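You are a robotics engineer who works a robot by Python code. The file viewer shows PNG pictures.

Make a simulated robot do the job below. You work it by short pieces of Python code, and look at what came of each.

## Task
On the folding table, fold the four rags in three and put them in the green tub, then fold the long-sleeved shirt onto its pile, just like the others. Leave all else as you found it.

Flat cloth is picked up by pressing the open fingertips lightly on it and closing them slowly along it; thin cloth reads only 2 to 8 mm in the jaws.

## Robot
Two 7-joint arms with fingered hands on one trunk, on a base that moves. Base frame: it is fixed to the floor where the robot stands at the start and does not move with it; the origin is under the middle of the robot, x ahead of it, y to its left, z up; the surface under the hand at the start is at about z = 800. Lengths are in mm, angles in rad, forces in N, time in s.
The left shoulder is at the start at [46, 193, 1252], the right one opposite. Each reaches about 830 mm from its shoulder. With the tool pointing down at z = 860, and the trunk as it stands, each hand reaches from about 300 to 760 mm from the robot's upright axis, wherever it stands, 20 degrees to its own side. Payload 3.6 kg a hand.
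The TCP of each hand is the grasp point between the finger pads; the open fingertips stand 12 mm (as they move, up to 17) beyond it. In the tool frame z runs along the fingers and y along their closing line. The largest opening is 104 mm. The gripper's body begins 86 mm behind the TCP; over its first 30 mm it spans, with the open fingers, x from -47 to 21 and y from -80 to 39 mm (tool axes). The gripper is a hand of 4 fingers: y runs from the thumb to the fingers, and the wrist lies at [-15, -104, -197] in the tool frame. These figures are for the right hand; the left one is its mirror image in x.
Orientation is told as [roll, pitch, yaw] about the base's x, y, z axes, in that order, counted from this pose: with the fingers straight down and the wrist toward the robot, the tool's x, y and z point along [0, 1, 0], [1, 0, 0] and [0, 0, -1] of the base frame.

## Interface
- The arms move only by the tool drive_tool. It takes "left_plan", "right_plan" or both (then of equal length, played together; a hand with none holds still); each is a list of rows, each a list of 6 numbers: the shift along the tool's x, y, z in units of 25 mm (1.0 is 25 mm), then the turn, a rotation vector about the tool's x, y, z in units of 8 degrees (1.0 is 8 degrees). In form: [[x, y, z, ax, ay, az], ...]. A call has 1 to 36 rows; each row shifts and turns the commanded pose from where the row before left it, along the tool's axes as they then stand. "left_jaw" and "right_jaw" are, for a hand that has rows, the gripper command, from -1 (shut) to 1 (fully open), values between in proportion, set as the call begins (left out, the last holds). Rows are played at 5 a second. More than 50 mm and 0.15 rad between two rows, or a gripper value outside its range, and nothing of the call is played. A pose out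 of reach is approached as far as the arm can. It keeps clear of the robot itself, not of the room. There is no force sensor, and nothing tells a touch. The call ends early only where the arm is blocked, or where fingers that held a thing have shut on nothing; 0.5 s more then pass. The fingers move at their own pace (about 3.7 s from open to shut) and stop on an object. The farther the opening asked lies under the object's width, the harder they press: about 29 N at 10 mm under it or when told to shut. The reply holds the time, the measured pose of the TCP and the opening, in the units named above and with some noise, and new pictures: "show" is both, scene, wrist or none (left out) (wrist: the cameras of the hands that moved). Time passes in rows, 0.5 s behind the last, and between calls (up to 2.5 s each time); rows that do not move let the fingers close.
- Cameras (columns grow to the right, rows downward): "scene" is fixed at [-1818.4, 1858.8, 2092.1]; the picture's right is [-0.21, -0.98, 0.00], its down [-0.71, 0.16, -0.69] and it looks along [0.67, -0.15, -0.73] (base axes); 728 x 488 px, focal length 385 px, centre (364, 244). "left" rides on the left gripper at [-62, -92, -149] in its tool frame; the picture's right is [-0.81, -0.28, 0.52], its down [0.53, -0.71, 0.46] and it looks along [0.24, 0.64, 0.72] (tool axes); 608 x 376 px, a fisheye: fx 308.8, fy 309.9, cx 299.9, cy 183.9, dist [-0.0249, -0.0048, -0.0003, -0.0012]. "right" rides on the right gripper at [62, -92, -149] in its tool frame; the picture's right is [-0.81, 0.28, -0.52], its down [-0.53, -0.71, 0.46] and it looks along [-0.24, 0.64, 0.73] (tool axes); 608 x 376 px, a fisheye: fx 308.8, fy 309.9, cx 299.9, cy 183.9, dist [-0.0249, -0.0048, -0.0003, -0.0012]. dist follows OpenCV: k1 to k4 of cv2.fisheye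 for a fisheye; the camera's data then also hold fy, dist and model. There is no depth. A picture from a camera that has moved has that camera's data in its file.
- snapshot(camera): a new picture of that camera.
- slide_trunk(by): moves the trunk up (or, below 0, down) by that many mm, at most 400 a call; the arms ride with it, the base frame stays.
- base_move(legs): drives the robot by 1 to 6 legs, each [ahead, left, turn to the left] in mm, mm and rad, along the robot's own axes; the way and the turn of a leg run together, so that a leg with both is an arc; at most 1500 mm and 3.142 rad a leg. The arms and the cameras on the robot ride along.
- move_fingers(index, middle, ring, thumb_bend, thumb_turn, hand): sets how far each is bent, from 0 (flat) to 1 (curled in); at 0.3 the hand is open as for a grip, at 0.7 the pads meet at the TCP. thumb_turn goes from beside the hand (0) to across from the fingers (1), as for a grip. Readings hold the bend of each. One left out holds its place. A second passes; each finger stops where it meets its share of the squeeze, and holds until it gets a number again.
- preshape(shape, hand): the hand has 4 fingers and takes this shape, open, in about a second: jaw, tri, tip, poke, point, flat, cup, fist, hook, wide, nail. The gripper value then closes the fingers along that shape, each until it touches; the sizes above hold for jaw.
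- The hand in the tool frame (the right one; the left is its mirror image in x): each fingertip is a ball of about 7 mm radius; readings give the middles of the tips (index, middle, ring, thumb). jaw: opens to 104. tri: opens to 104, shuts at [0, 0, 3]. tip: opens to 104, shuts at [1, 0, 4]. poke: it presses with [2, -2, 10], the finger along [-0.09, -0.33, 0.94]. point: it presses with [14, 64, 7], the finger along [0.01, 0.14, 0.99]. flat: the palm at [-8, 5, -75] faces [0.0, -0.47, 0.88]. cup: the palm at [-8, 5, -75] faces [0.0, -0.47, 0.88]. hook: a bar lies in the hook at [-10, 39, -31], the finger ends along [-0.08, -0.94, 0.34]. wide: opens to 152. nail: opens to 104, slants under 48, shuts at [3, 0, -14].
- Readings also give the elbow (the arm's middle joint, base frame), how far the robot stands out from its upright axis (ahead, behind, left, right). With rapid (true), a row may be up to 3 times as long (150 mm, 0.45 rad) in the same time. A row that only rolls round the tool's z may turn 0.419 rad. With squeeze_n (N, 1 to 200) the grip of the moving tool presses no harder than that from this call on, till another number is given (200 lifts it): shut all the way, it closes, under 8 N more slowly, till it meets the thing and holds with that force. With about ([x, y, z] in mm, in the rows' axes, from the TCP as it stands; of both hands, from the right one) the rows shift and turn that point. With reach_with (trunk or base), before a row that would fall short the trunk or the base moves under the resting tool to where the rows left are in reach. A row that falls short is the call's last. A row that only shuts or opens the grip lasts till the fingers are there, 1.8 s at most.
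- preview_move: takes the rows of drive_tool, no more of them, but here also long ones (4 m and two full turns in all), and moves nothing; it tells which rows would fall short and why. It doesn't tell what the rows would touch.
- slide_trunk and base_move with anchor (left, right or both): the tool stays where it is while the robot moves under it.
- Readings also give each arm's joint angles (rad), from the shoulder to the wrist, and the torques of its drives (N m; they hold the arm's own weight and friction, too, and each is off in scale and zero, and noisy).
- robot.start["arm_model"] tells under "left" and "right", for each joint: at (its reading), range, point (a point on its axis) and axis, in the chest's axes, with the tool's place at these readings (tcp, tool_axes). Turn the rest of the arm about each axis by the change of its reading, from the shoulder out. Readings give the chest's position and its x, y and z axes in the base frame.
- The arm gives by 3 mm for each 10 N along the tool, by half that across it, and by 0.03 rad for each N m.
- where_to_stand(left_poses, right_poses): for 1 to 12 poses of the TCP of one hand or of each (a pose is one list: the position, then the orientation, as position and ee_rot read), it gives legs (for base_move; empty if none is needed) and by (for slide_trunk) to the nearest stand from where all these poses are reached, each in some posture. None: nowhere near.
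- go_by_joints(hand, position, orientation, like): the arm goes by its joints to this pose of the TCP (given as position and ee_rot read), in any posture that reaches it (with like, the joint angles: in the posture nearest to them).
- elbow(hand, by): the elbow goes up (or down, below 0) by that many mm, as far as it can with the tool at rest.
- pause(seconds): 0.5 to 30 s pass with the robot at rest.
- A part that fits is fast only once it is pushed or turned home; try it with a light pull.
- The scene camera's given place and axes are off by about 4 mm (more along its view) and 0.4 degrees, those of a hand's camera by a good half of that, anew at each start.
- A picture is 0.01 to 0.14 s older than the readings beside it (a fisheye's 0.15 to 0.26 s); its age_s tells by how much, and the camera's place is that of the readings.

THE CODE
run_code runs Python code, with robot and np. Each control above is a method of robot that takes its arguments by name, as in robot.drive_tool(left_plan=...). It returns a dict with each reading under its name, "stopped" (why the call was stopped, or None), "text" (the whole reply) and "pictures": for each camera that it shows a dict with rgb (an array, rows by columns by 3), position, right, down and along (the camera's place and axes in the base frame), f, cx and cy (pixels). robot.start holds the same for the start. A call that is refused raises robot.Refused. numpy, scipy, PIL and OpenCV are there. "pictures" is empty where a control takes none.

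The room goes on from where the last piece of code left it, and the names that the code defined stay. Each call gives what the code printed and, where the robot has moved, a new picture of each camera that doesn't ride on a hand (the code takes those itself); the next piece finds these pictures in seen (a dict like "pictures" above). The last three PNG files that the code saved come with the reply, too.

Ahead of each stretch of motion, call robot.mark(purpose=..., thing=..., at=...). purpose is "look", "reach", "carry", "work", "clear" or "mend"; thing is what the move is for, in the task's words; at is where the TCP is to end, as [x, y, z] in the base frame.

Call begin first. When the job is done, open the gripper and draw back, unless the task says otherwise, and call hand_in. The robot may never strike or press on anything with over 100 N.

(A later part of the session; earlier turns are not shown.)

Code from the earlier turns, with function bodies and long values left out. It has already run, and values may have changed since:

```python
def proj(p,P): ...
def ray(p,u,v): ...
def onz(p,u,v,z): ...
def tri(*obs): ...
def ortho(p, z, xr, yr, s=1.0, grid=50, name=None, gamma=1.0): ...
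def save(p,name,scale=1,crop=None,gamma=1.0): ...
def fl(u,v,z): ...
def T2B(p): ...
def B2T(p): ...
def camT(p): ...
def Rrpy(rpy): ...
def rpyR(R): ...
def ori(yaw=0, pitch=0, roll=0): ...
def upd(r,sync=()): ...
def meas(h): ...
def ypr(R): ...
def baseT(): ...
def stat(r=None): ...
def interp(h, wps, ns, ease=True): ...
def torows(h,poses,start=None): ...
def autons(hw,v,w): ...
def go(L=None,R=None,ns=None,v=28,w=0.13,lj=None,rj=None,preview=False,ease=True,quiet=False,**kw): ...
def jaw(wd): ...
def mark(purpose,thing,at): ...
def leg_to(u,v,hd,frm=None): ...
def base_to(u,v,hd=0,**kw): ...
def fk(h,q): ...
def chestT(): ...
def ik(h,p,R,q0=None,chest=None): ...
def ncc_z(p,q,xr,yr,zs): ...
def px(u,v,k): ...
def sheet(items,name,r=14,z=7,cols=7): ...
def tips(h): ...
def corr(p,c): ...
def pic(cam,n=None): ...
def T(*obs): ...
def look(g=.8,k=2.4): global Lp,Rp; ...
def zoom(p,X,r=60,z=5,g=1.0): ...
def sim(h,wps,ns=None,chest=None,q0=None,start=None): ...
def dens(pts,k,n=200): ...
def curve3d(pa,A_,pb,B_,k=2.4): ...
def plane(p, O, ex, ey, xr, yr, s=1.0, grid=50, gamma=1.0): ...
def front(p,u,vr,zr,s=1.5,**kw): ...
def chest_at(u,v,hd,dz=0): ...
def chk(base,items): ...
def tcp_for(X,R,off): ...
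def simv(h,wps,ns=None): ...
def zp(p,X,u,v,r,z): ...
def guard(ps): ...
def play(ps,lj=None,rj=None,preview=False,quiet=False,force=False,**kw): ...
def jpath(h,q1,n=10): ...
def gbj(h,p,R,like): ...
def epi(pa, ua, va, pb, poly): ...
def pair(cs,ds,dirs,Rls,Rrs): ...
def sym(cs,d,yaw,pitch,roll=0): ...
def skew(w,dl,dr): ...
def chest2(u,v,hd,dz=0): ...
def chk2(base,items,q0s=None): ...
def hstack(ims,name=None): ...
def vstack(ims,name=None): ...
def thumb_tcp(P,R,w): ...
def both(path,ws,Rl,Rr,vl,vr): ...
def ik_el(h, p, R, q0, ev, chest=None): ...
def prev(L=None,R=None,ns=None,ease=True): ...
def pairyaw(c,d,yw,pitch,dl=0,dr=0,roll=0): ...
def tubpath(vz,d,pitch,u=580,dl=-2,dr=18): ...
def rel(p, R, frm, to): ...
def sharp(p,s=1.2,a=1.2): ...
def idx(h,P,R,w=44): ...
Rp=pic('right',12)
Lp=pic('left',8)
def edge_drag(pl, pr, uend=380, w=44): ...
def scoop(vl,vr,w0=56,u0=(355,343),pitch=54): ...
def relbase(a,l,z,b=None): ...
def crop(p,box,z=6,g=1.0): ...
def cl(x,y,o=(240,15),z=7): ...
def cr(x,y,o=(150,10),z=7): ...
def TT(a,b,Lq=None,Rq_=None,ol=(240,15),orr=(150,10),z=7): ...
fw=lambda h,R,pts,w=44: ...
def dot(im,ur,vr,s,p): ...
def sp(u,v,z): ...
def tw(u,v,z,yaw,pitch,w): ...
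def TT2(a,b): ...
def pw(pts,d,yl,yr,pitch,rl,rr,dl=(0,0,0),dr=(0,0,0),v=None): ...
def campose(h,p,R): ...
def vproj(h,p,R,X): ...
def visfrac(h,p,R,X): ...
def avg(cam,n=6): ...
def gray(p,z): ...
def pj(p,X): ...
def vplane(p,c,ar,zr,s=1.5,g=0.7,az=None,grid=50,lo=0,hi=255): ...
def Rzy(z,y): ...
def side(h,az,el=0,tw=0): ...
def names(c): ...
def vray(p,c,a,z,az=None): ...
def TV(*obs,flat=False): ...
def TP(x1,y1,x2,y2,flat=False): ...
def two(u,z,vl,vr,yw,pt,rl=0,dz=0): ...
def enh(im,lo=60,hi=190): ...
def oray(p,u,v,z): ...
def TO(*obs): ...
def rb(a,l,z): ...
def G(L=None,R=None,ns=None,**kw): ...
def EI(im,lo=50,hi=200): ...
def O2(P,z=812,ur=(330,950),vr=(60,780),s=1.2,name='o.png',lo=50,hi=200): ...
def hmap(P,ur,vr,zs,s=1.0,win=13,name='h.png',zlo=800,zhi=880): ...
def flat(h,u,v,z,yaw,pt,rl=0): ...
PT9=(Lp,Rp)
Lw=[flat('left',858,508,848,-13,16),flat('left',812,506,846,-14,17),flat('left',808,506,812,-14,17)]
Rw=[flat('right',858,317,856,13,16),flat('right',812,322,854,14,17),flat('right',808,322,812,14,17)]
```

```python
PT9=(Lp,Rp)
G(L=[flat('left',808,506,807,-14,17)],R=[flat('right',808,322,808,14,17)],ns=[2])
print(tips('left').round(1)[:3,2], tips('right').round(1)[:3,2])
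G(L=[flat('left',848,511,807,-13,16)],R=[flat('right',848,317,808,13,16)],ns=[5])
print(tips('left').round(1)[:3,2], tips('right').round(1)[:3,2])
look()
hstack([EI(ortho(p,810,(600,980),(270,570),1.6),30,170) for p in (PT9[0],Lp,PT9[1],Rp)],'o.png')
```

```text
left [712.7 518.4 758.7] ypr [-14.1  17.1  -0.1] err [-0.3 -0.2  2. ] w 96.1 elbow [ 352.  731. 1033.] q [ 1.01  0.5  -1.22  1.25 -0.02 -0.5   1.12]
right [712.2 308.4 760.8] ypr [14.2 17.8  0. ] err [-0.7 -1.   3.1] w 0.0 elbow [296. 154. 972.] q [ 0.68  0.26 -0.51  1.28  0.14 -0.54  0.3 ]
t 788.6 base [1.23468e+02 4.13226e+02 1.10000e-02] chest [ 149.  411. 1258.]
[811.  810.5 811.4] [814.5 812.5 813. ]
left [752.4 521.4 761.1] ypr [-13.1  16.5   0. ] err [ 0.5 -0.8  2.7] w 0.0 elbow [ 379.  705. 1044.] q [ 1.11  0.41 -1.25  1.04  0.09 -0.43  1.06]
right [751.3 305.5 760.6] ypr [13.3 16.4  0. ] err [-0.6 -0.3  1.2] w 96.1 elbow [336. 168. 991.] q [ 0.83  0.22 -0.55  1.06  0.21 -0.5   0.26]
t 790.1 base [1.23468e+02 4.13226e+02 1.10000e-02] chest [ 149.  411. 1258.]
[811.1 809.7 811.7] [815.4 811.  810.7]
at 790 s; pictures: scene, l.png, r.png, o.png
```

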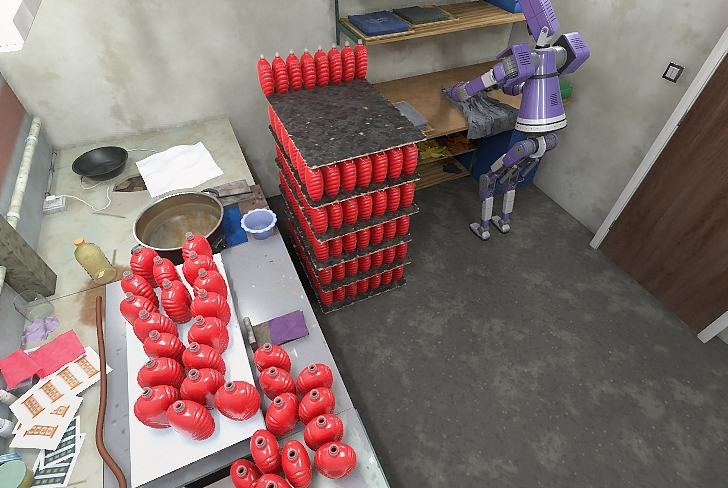

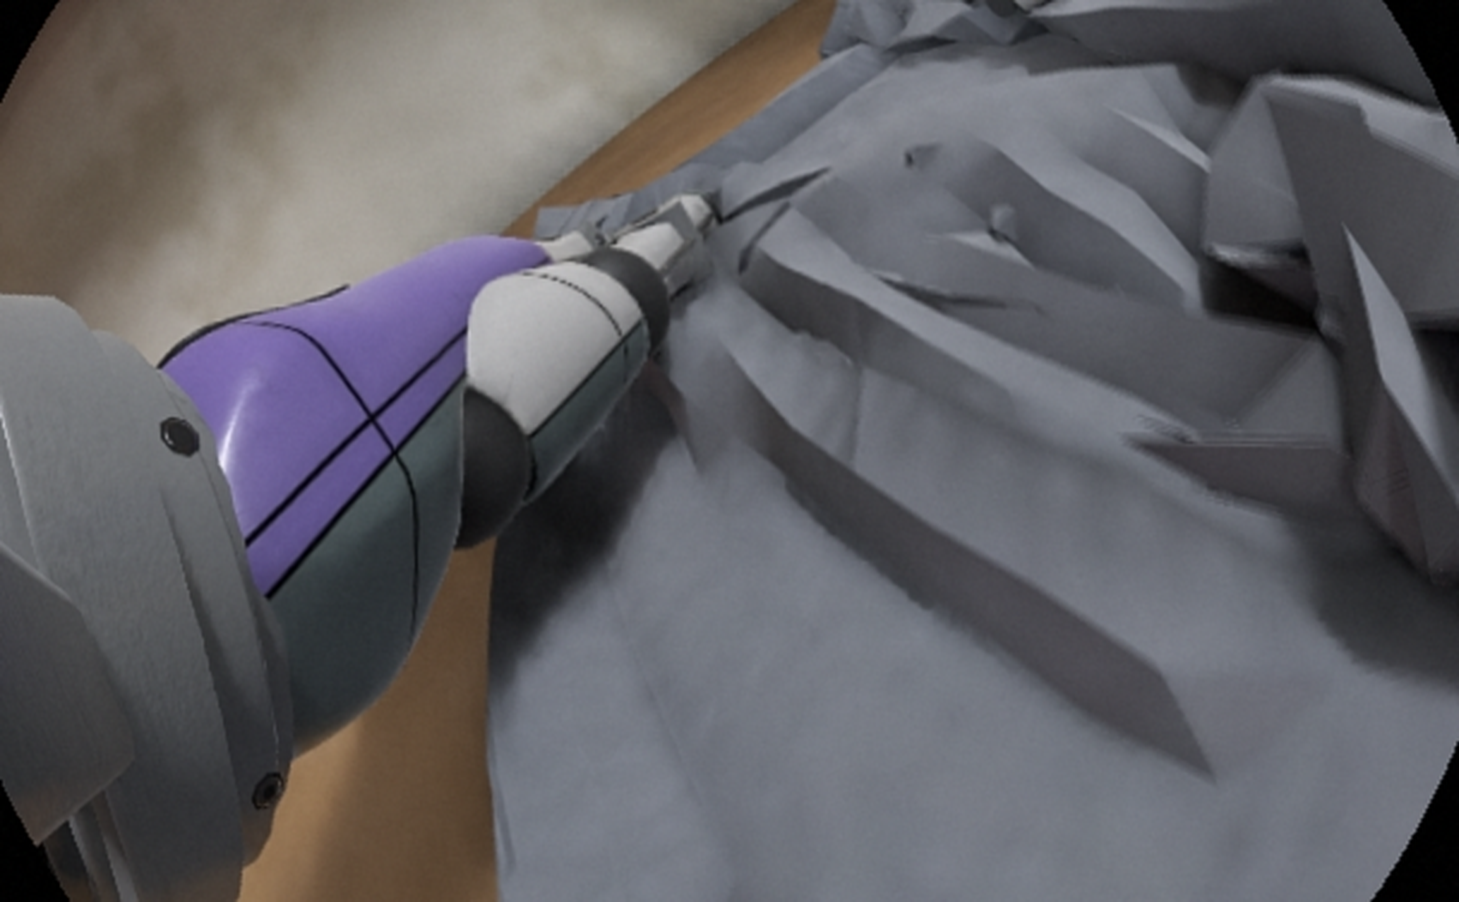

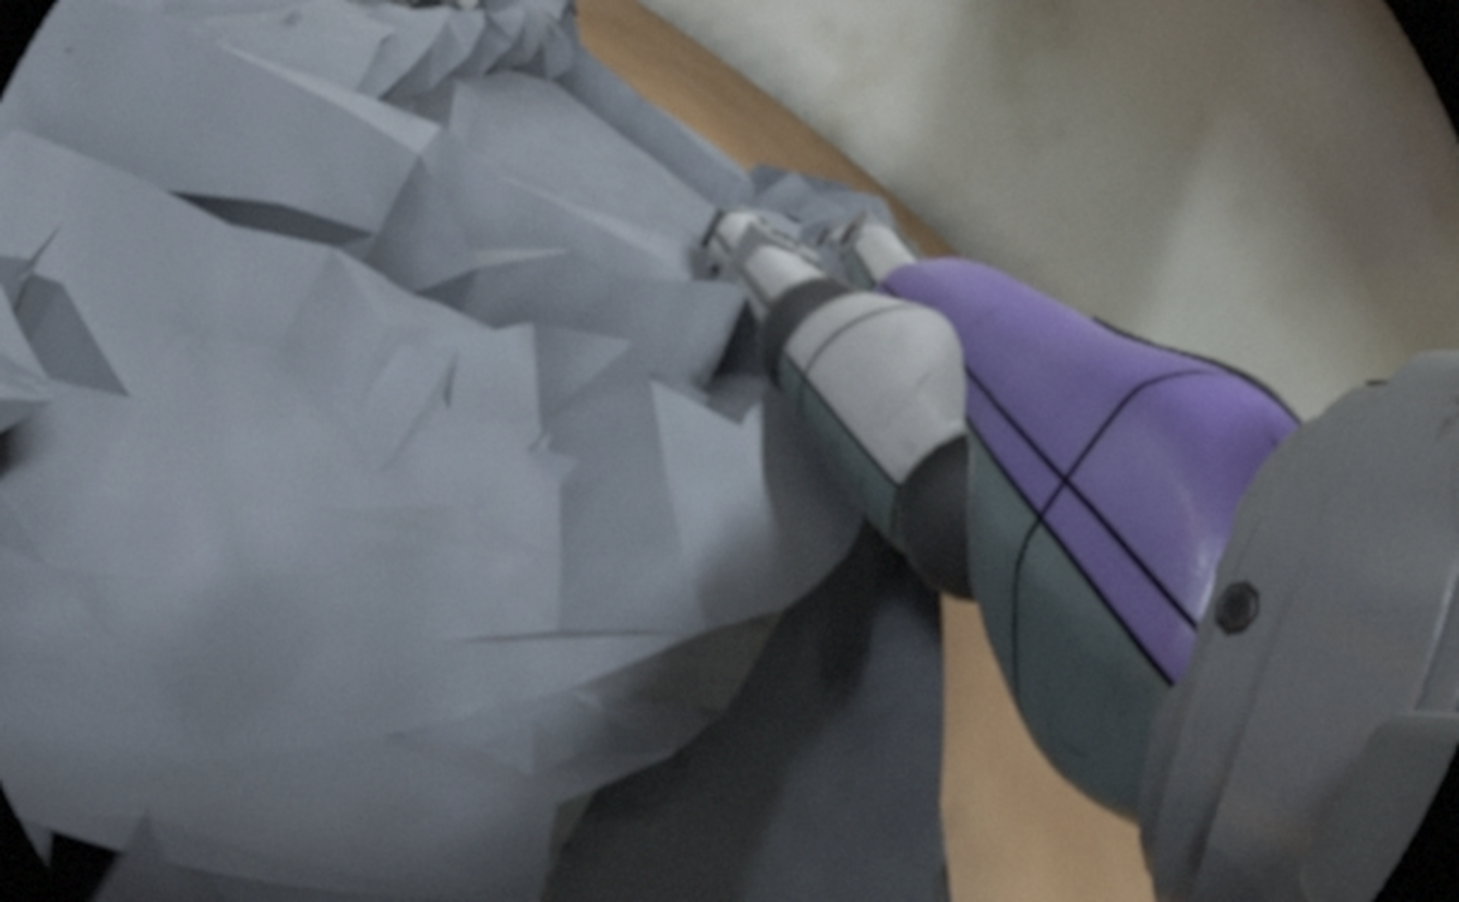

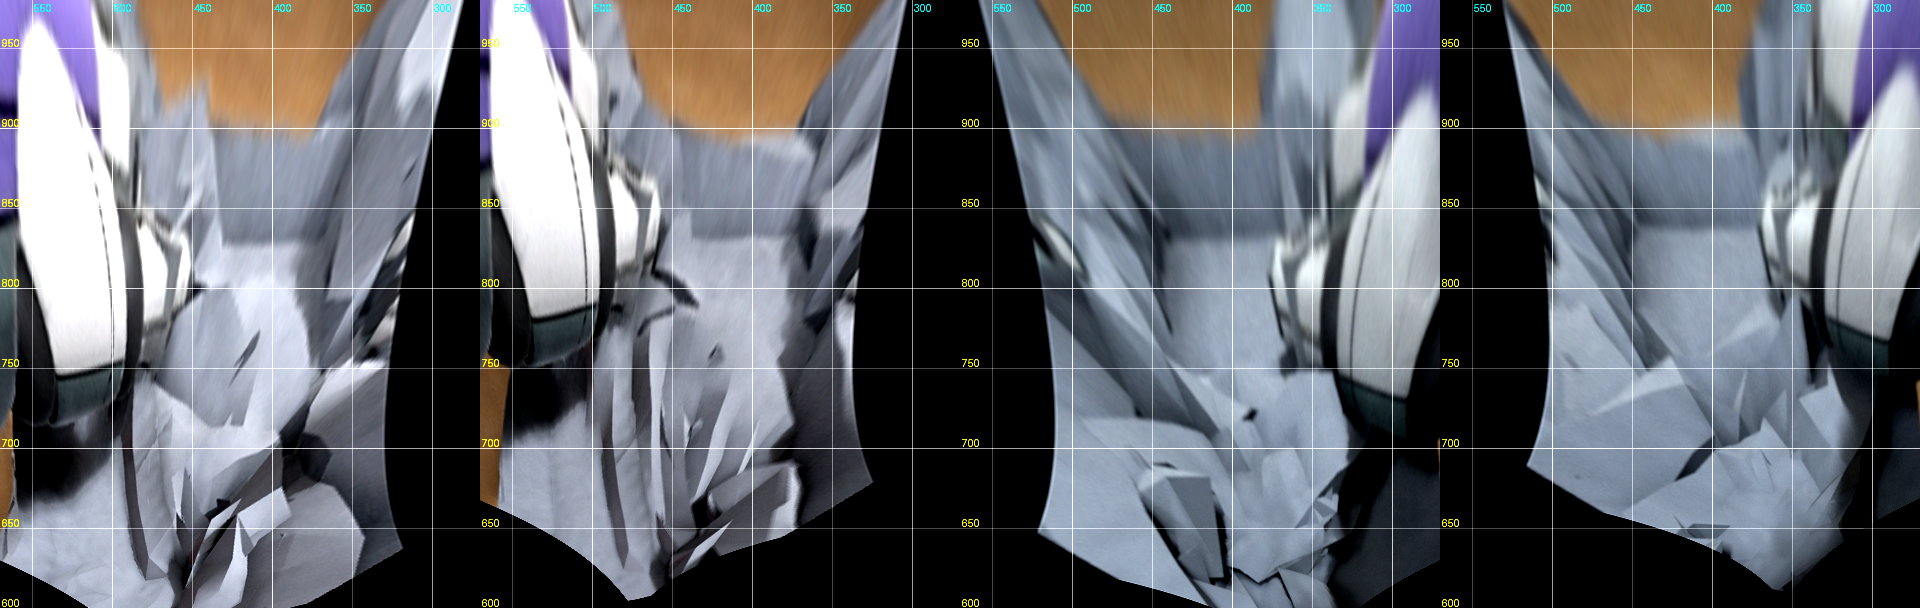

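```python
PT9=(Lp,Rp)
G(L=[flat('left',870,513,807,-12,15.5)],R=[flat('right',870,315,807,12,15.5)],ns=[4])
print(tips('left').round(1)[:3,2], tips('right').round(1)[:3,2])
look()
hstack([EI(ortho(p,810,(600,980),(270,570),1.6),30,170) for p in (PT9[0],Lp,PT9[1],Rp)],'o.png')
```

```text
left [773.4 522.1 761.9] ypr [-12.1  16.    0.2] err [ 0.  -0.5  2.6] w 0.0 elbow [ 395.  686. 1052.] q [ 1.17  0.35 -1.28  0.9   0.16 -0.39  1.02]
right [772.4 305.4 761.5] ypr [12.6 16.4 -0.1] err [-0.9  0.   2.2] w 0.0 elbow [ 358.  180. 1003.] q [ 0.91  0.18 -0.55  0.92  0.24 -0.45  0.24]
t 792.0 base [1.23468e+02 4.13226e+02 1.10000e-02] chest [ 149.  411. 1258.]
[812.1 809.5 811.7] [811.5 810.2 811.7]
at 792 s; pictures: scene, l.png, r.png, o.png
```

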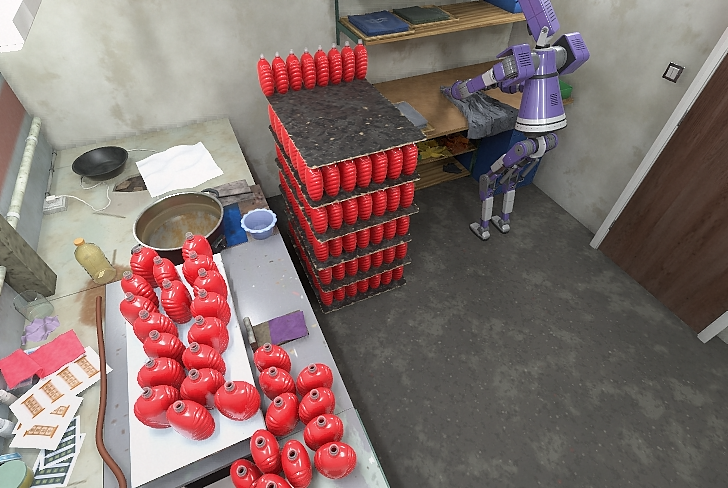

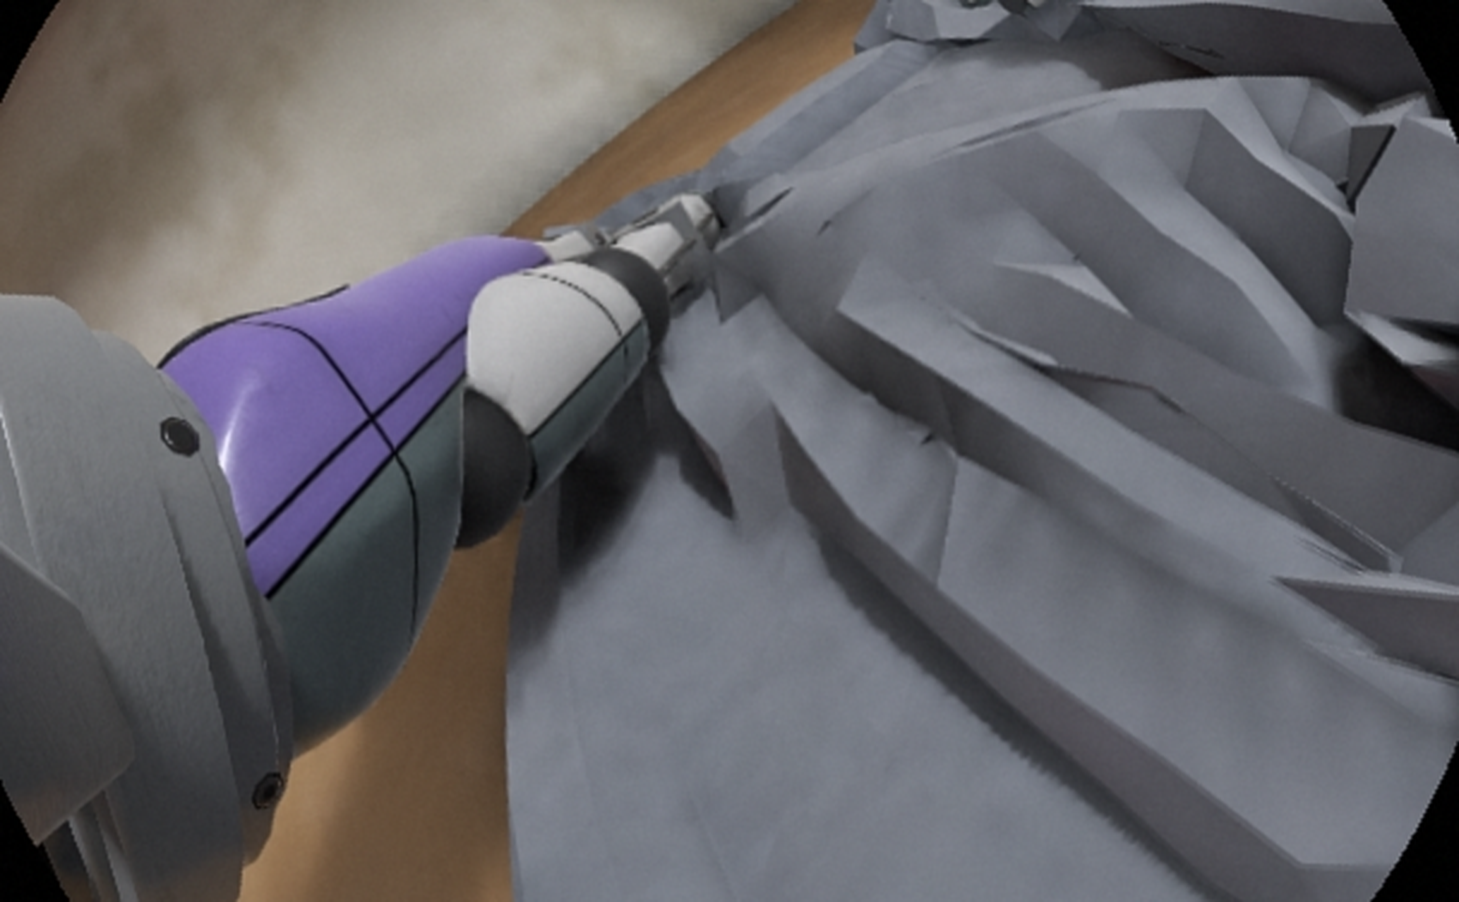

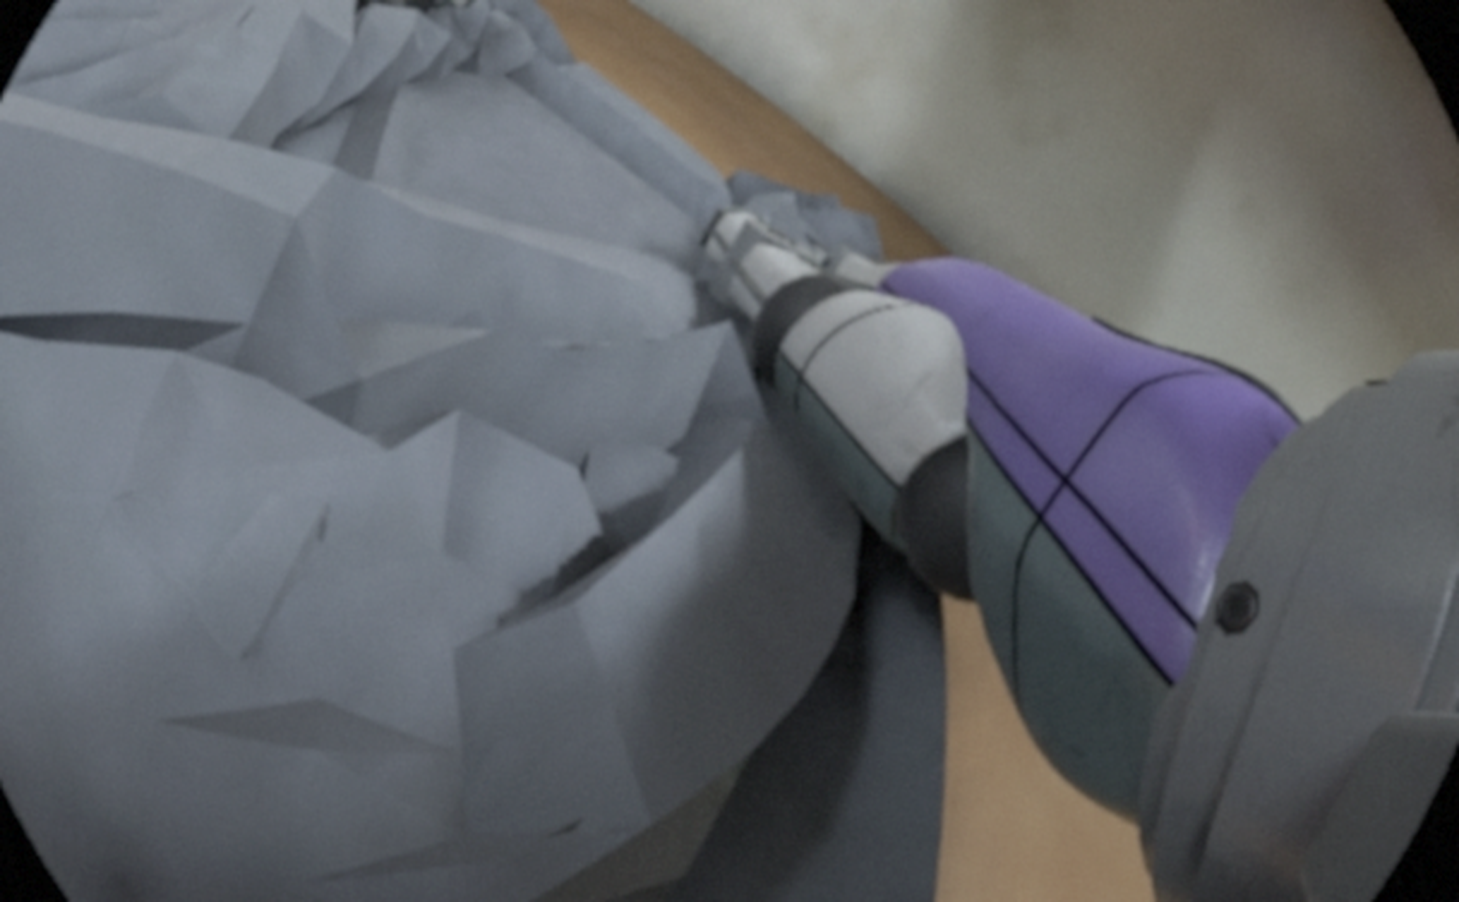

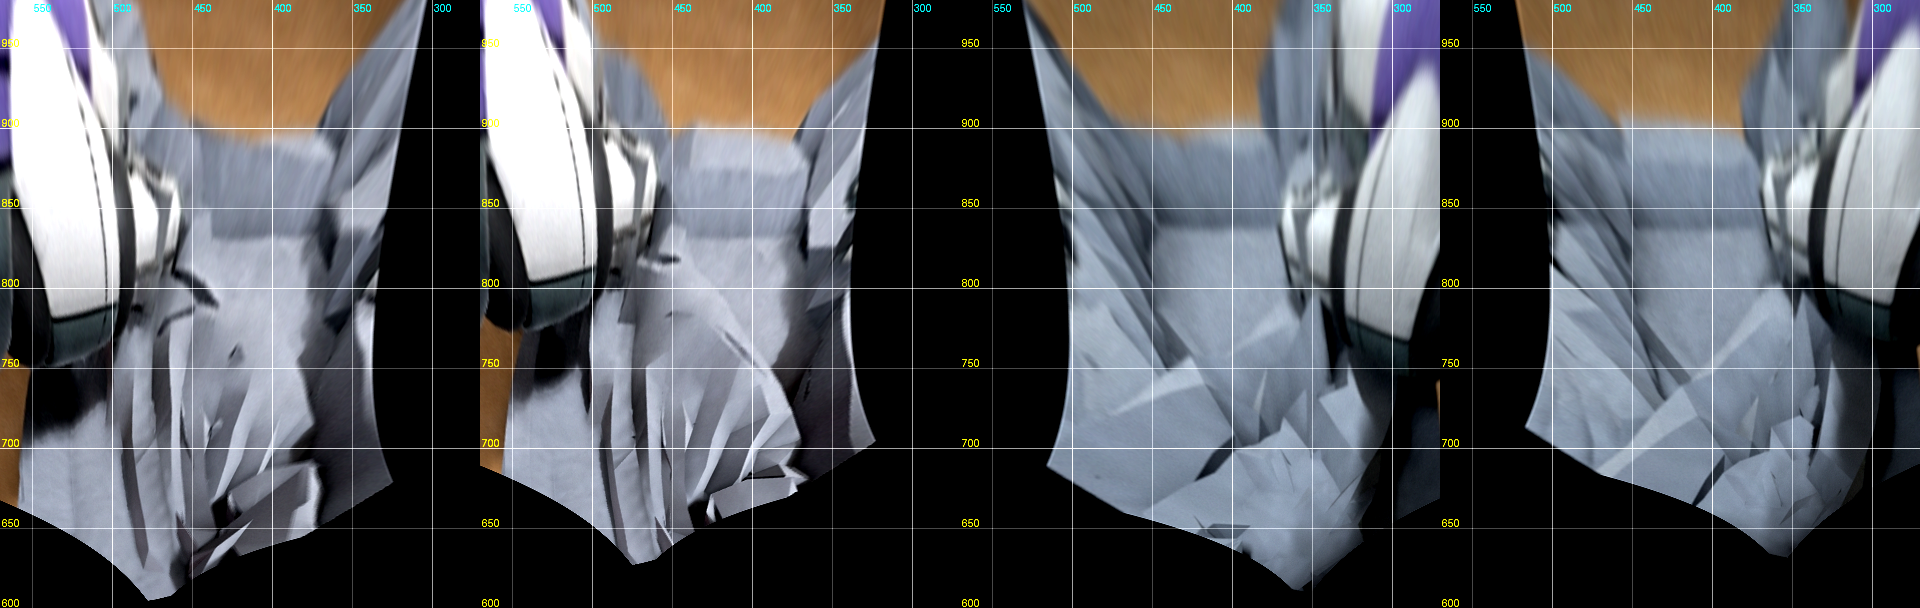

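```python
mark('clear','long-sleeved shirt',(620,600,1010))
Lq,Rq=two(620,1010,600,225,25,20,5)
G(L=[flat('left',868,514,860,-13,16),Lq],R=[flat('right',868,314,860,13,16),Rq],ns=[3,9])
look()
PT10=(Lp,Rp)
O2((Lp,Rp),815,(450,980),(150,680),1.7,lo=30,hi=190)
```

```text
left [ 619.8  598.8 1011.3] ypr [-25.1  20.    5.2] err [-0.2 -1.2  1.3] w 96.1 elbow [ 284.  888. 1189.] q [ 1.36  1.22 -1.27  2.21  0.51 -0.77  0.89]
right [ 619.4  224.  1010.1] ypr [25.2 20.1 -5.2] err [-0.6 -1.   0.1] w 0.0 elbow [ 254.   -8. 1053.] q [ 0.6   0.84 -0.3   2.22  0.63 -1.07  0.3 ]
t 795.2 base [1.23468e+02 4.13226e+02 1.10000e-02] chest [ 149.  411. 1259.]
at 795 s; pictures: scene, l.png, r.png, o.png
```

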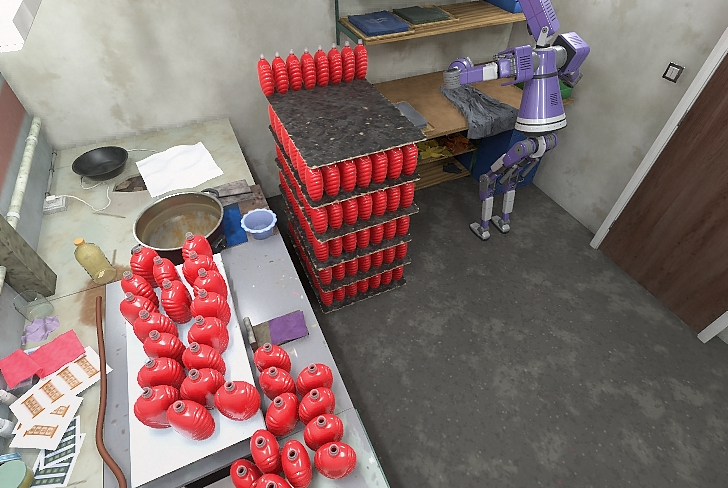

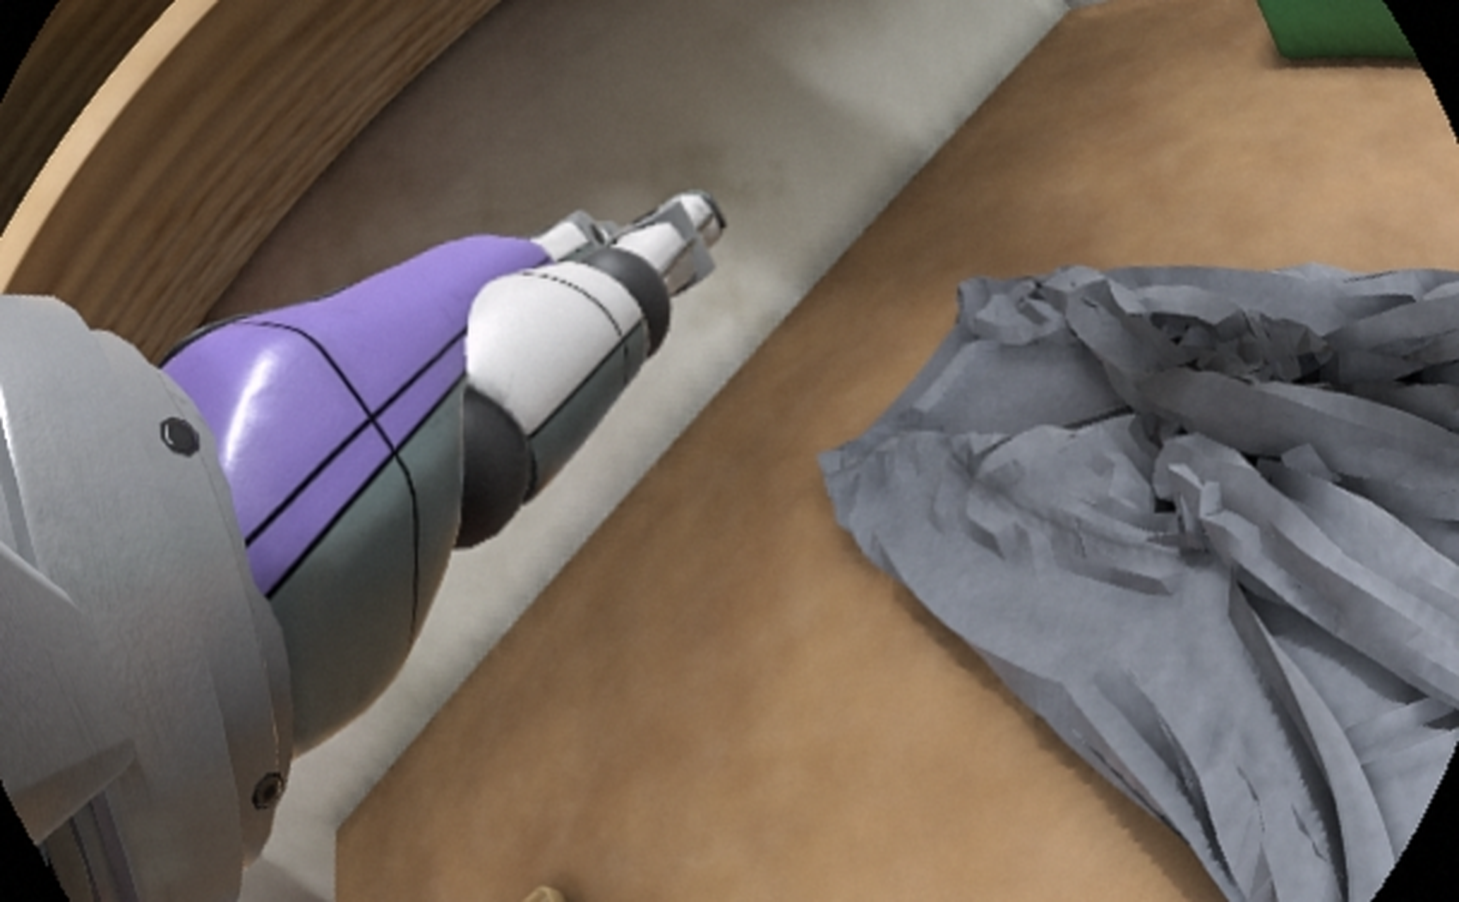

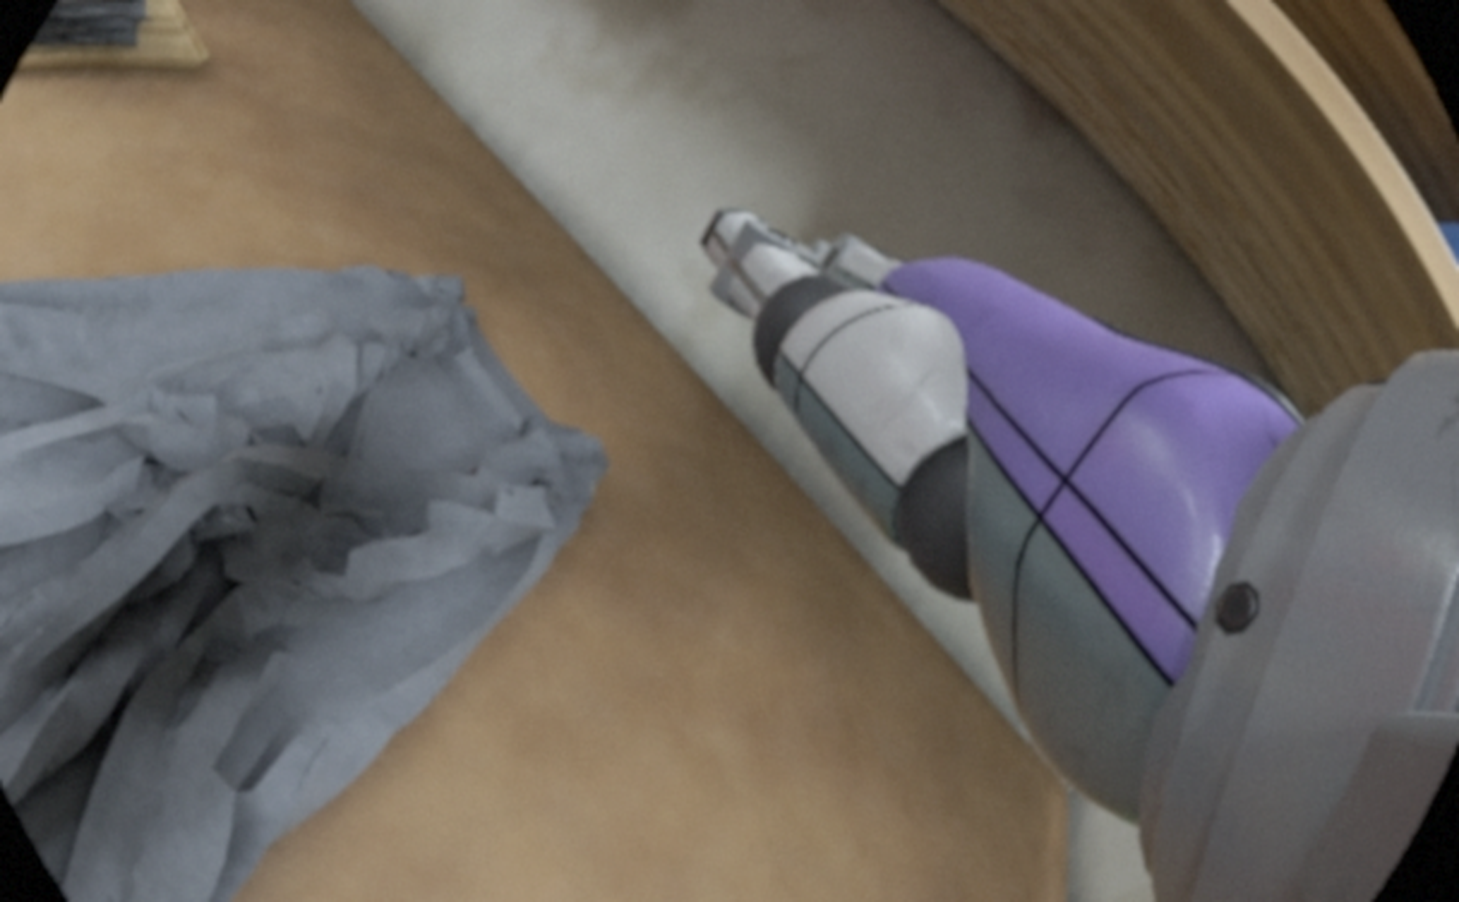

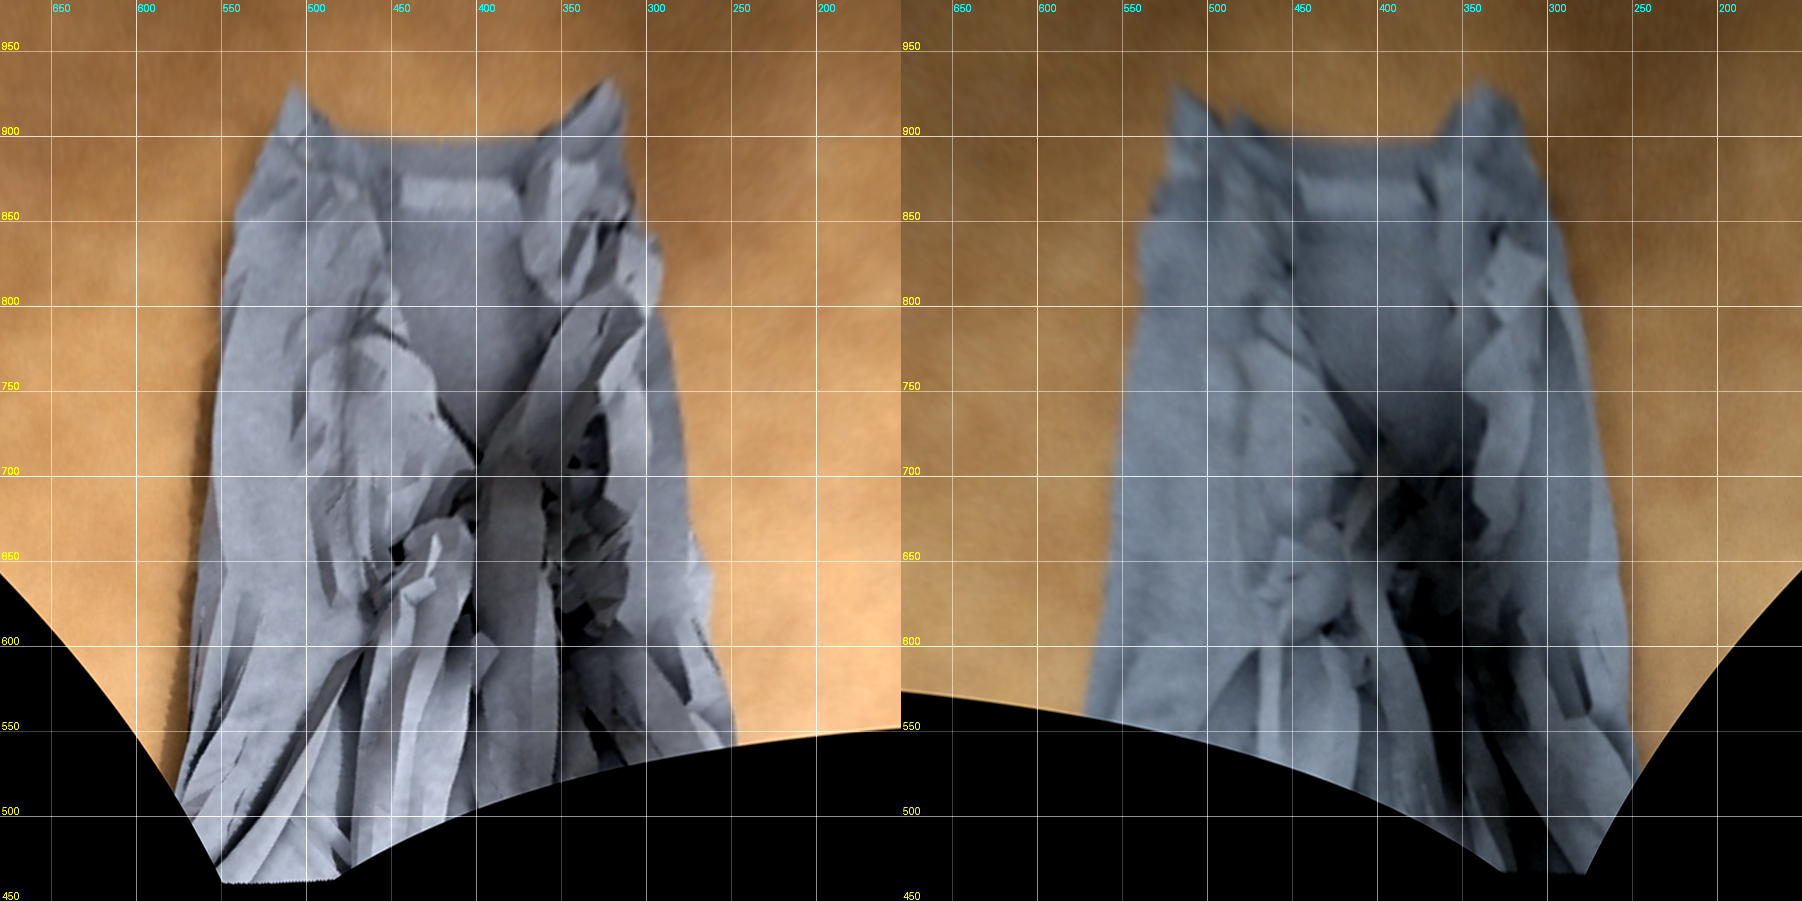

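```python
mark('reach','long-sleeved shirt (hem corners)',(345,625,720))
robot.preshape(shape='jaw',hand='left'); robot.preshape(shape='jaw',hand='right')
base_to(-120,412,0)
Lq,Rq=two(300,900,640,185,30,30,0)
sim('right',[Rq],[6])
G(L=[Lq],R=[Rq],ns=[7],lj=jaw(60),rj=jaw(60))
look()
PT11=(Lp,Rp)
hstack([EI(vplane(p,(365,412),(-290,290),(620,880),1.6,0.8,az=0),20,210) for p in PT11],'v.png')
```

```text
left [ 379.5  592.4 1011.2] ypr [-25.7  19.9   5.2] err [0. 0. 0.] w 99.9 elbow [  47.  885. 1189.] q [ 1.36  1.21 -1.27  2.21  0.51 -0.77  0.88]
right [ 374.1  217.4 1010.2] ypr [24.5 20.1 -5.1] err [0. 0. 0.] w 104.0 elbow [   7.  -10. 1053.] q [ 0.61  0.84 -0.3   2.22  0.63 -1.07  0.3 ]
t 799.2 base [-1.20558e+02  4.10639e+02 -9.00000e-03] chest [ -94.  410. 1259.]
right maxerr 0.0 q [-0.01  1.05 -0.19  2.1   0.73 -0.21  0.12] elbow [-106.  -50. 1092.] v range -50.0 -16.0 zmin 1054.0 wrist [188. 103. 997.]
left [299.7 639.8 899.4] ypr [-29.9  29.9  -0.2] err [-0.3 -0.2 -0.6] w 59.1 elbow [ -46.  904. 1171.] q [ 0.43  1.37 -0.84  2.09 -0.94 -0.26  2.01]
right [300.9 185.9 899.9] ypr [30.  29.7 -0.3] err [ 0.9  0.9 -0.1] w 60.2 elbow [-106.  -48. 1089.] q [-0.01  1.03 -0.18  2.1   0.73 -0.23  0.11]
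t 801.7 base [-1.20970e+02  4.10619e+02 -9.00000e-03] chest [ -94.  410. 1259.]
at 802 s; pictures: scene, l.png, r.png, v.png
```

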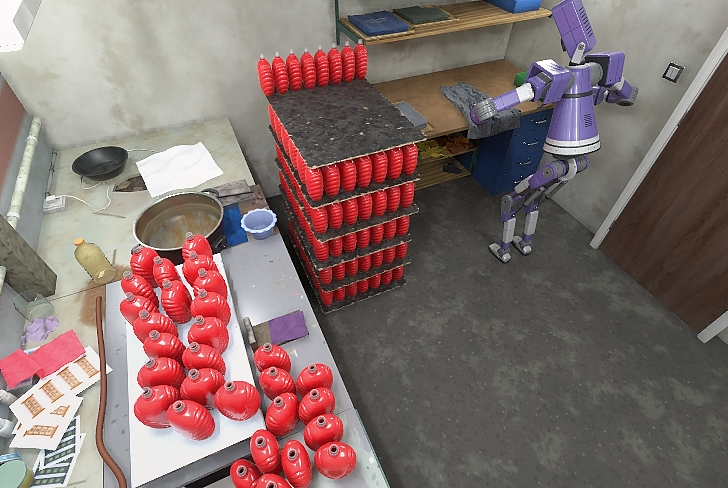

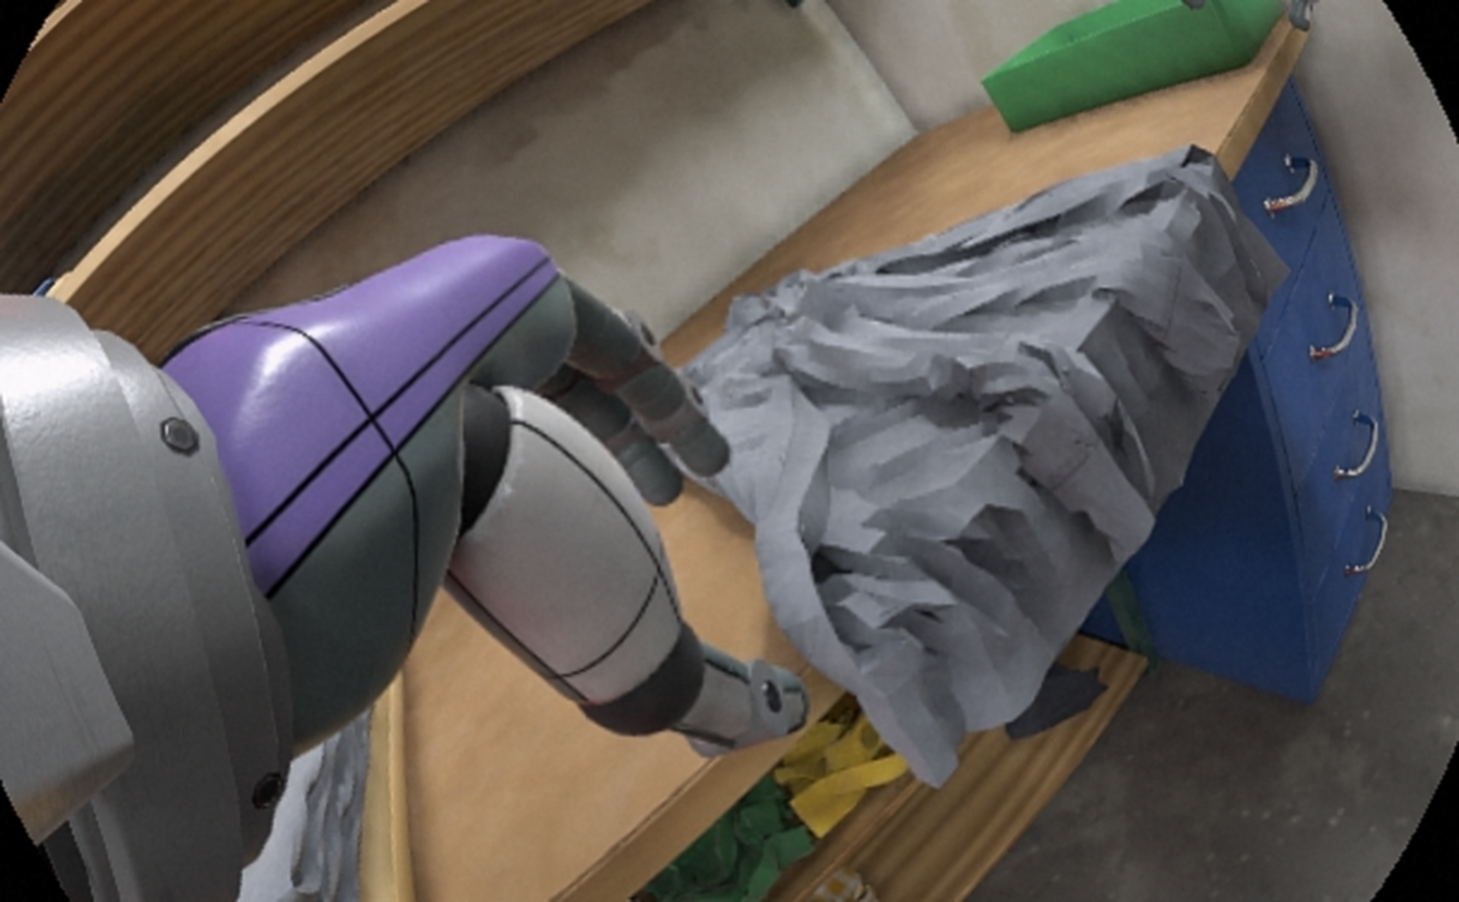

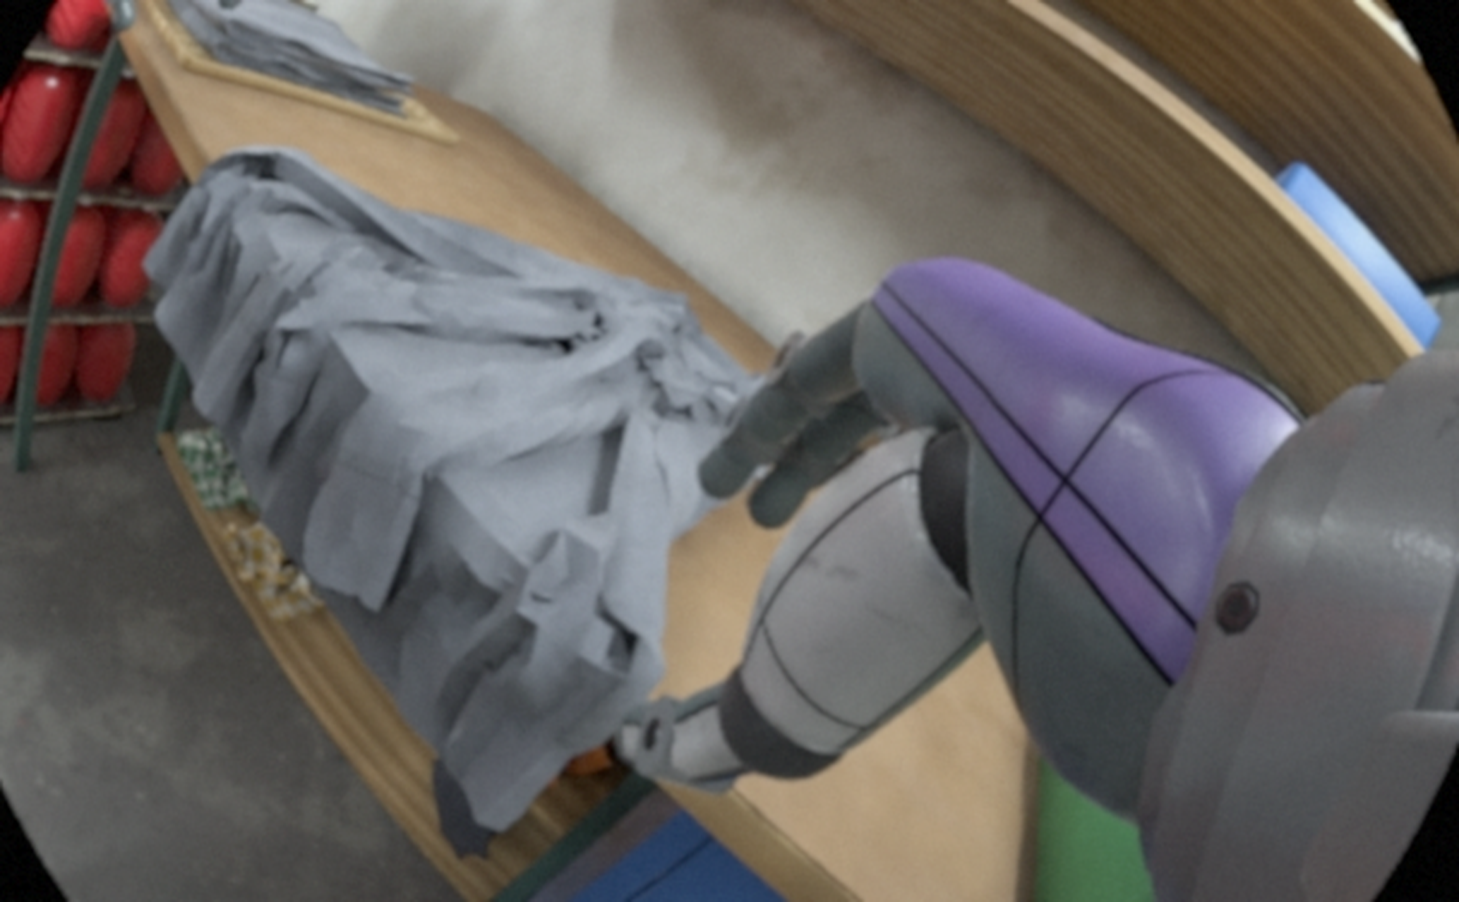

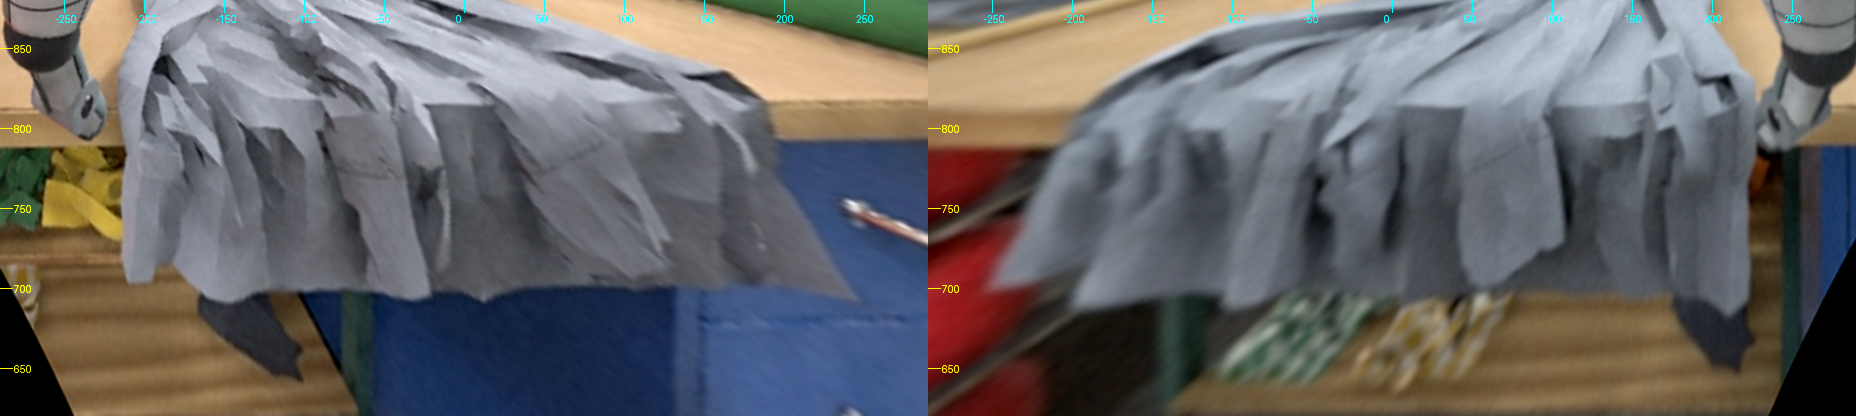

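```python
print('Lcorner',T((Lp,937,787,2.4),(Rp,143,268,2.4)))
print('Lcorner b',T((Lp,920,778,2.4),(Rp,143,262,2.4)))
print('L next',T((Lp,1010,720,2.4),(Rp,157,318,2.4)), T((Lp,968,735,2.4),(Rp,160,293,2.4)))
print('Rcorner',T((Lp,1288,270,2.4),(Rp,497,830,2.4)),T((Lp,1288,270,2.4),(Rp,475,820,2.4)))
print('R roll top',T((Lp,1195,147,2.4),(Rp,632,640,2.4)))
print('R cuff',T((Lp,1213,385,2.4),(Rp,375,610,2.4)))
print('L cuff',T((Lp,1150,530,2.4),(Rp,250,490,2.4)))
hstack([EI(crop(Lp,(300,200,470,345),6),30,200),EI(crop(Rp,(160,200,300,360),6),30,200)],'c.png')
hstack([EI(crop(Rp,(45,50,150,180),7),30,200),EI(crop(Lp,(460,45,550,175),7),30,200)],'c2.png')
```

```text
Lcorner (array([350.8, 624.6, 719.8]), [1.3, 1.3])
Lcorner b (array([352.6, 626.7, 725.7]), [4.7, 4.7])
L next (array([352.8, 577.7, 709. ]), [1.3, 1.3]) (array([358.9, 596.3, 717.6]), [2.0, 2.0])
Rcorner (array([354.9, 190.4, 706.4]), [1.1, 1.1]) (array([348.8, 199.7, 710.5]), [3.3, 3.3])
R roll top (array([386. , 206.5, 817.6]), [1.4, 1.4])
R cuff (array([380.9, 318.5, 703.3]), [4.8, 4.8])
L cuff (array([372.7, 432.7, 685.7]), [0.2, 0.2])
at 802 s; pictures: c.png, c2.png
```

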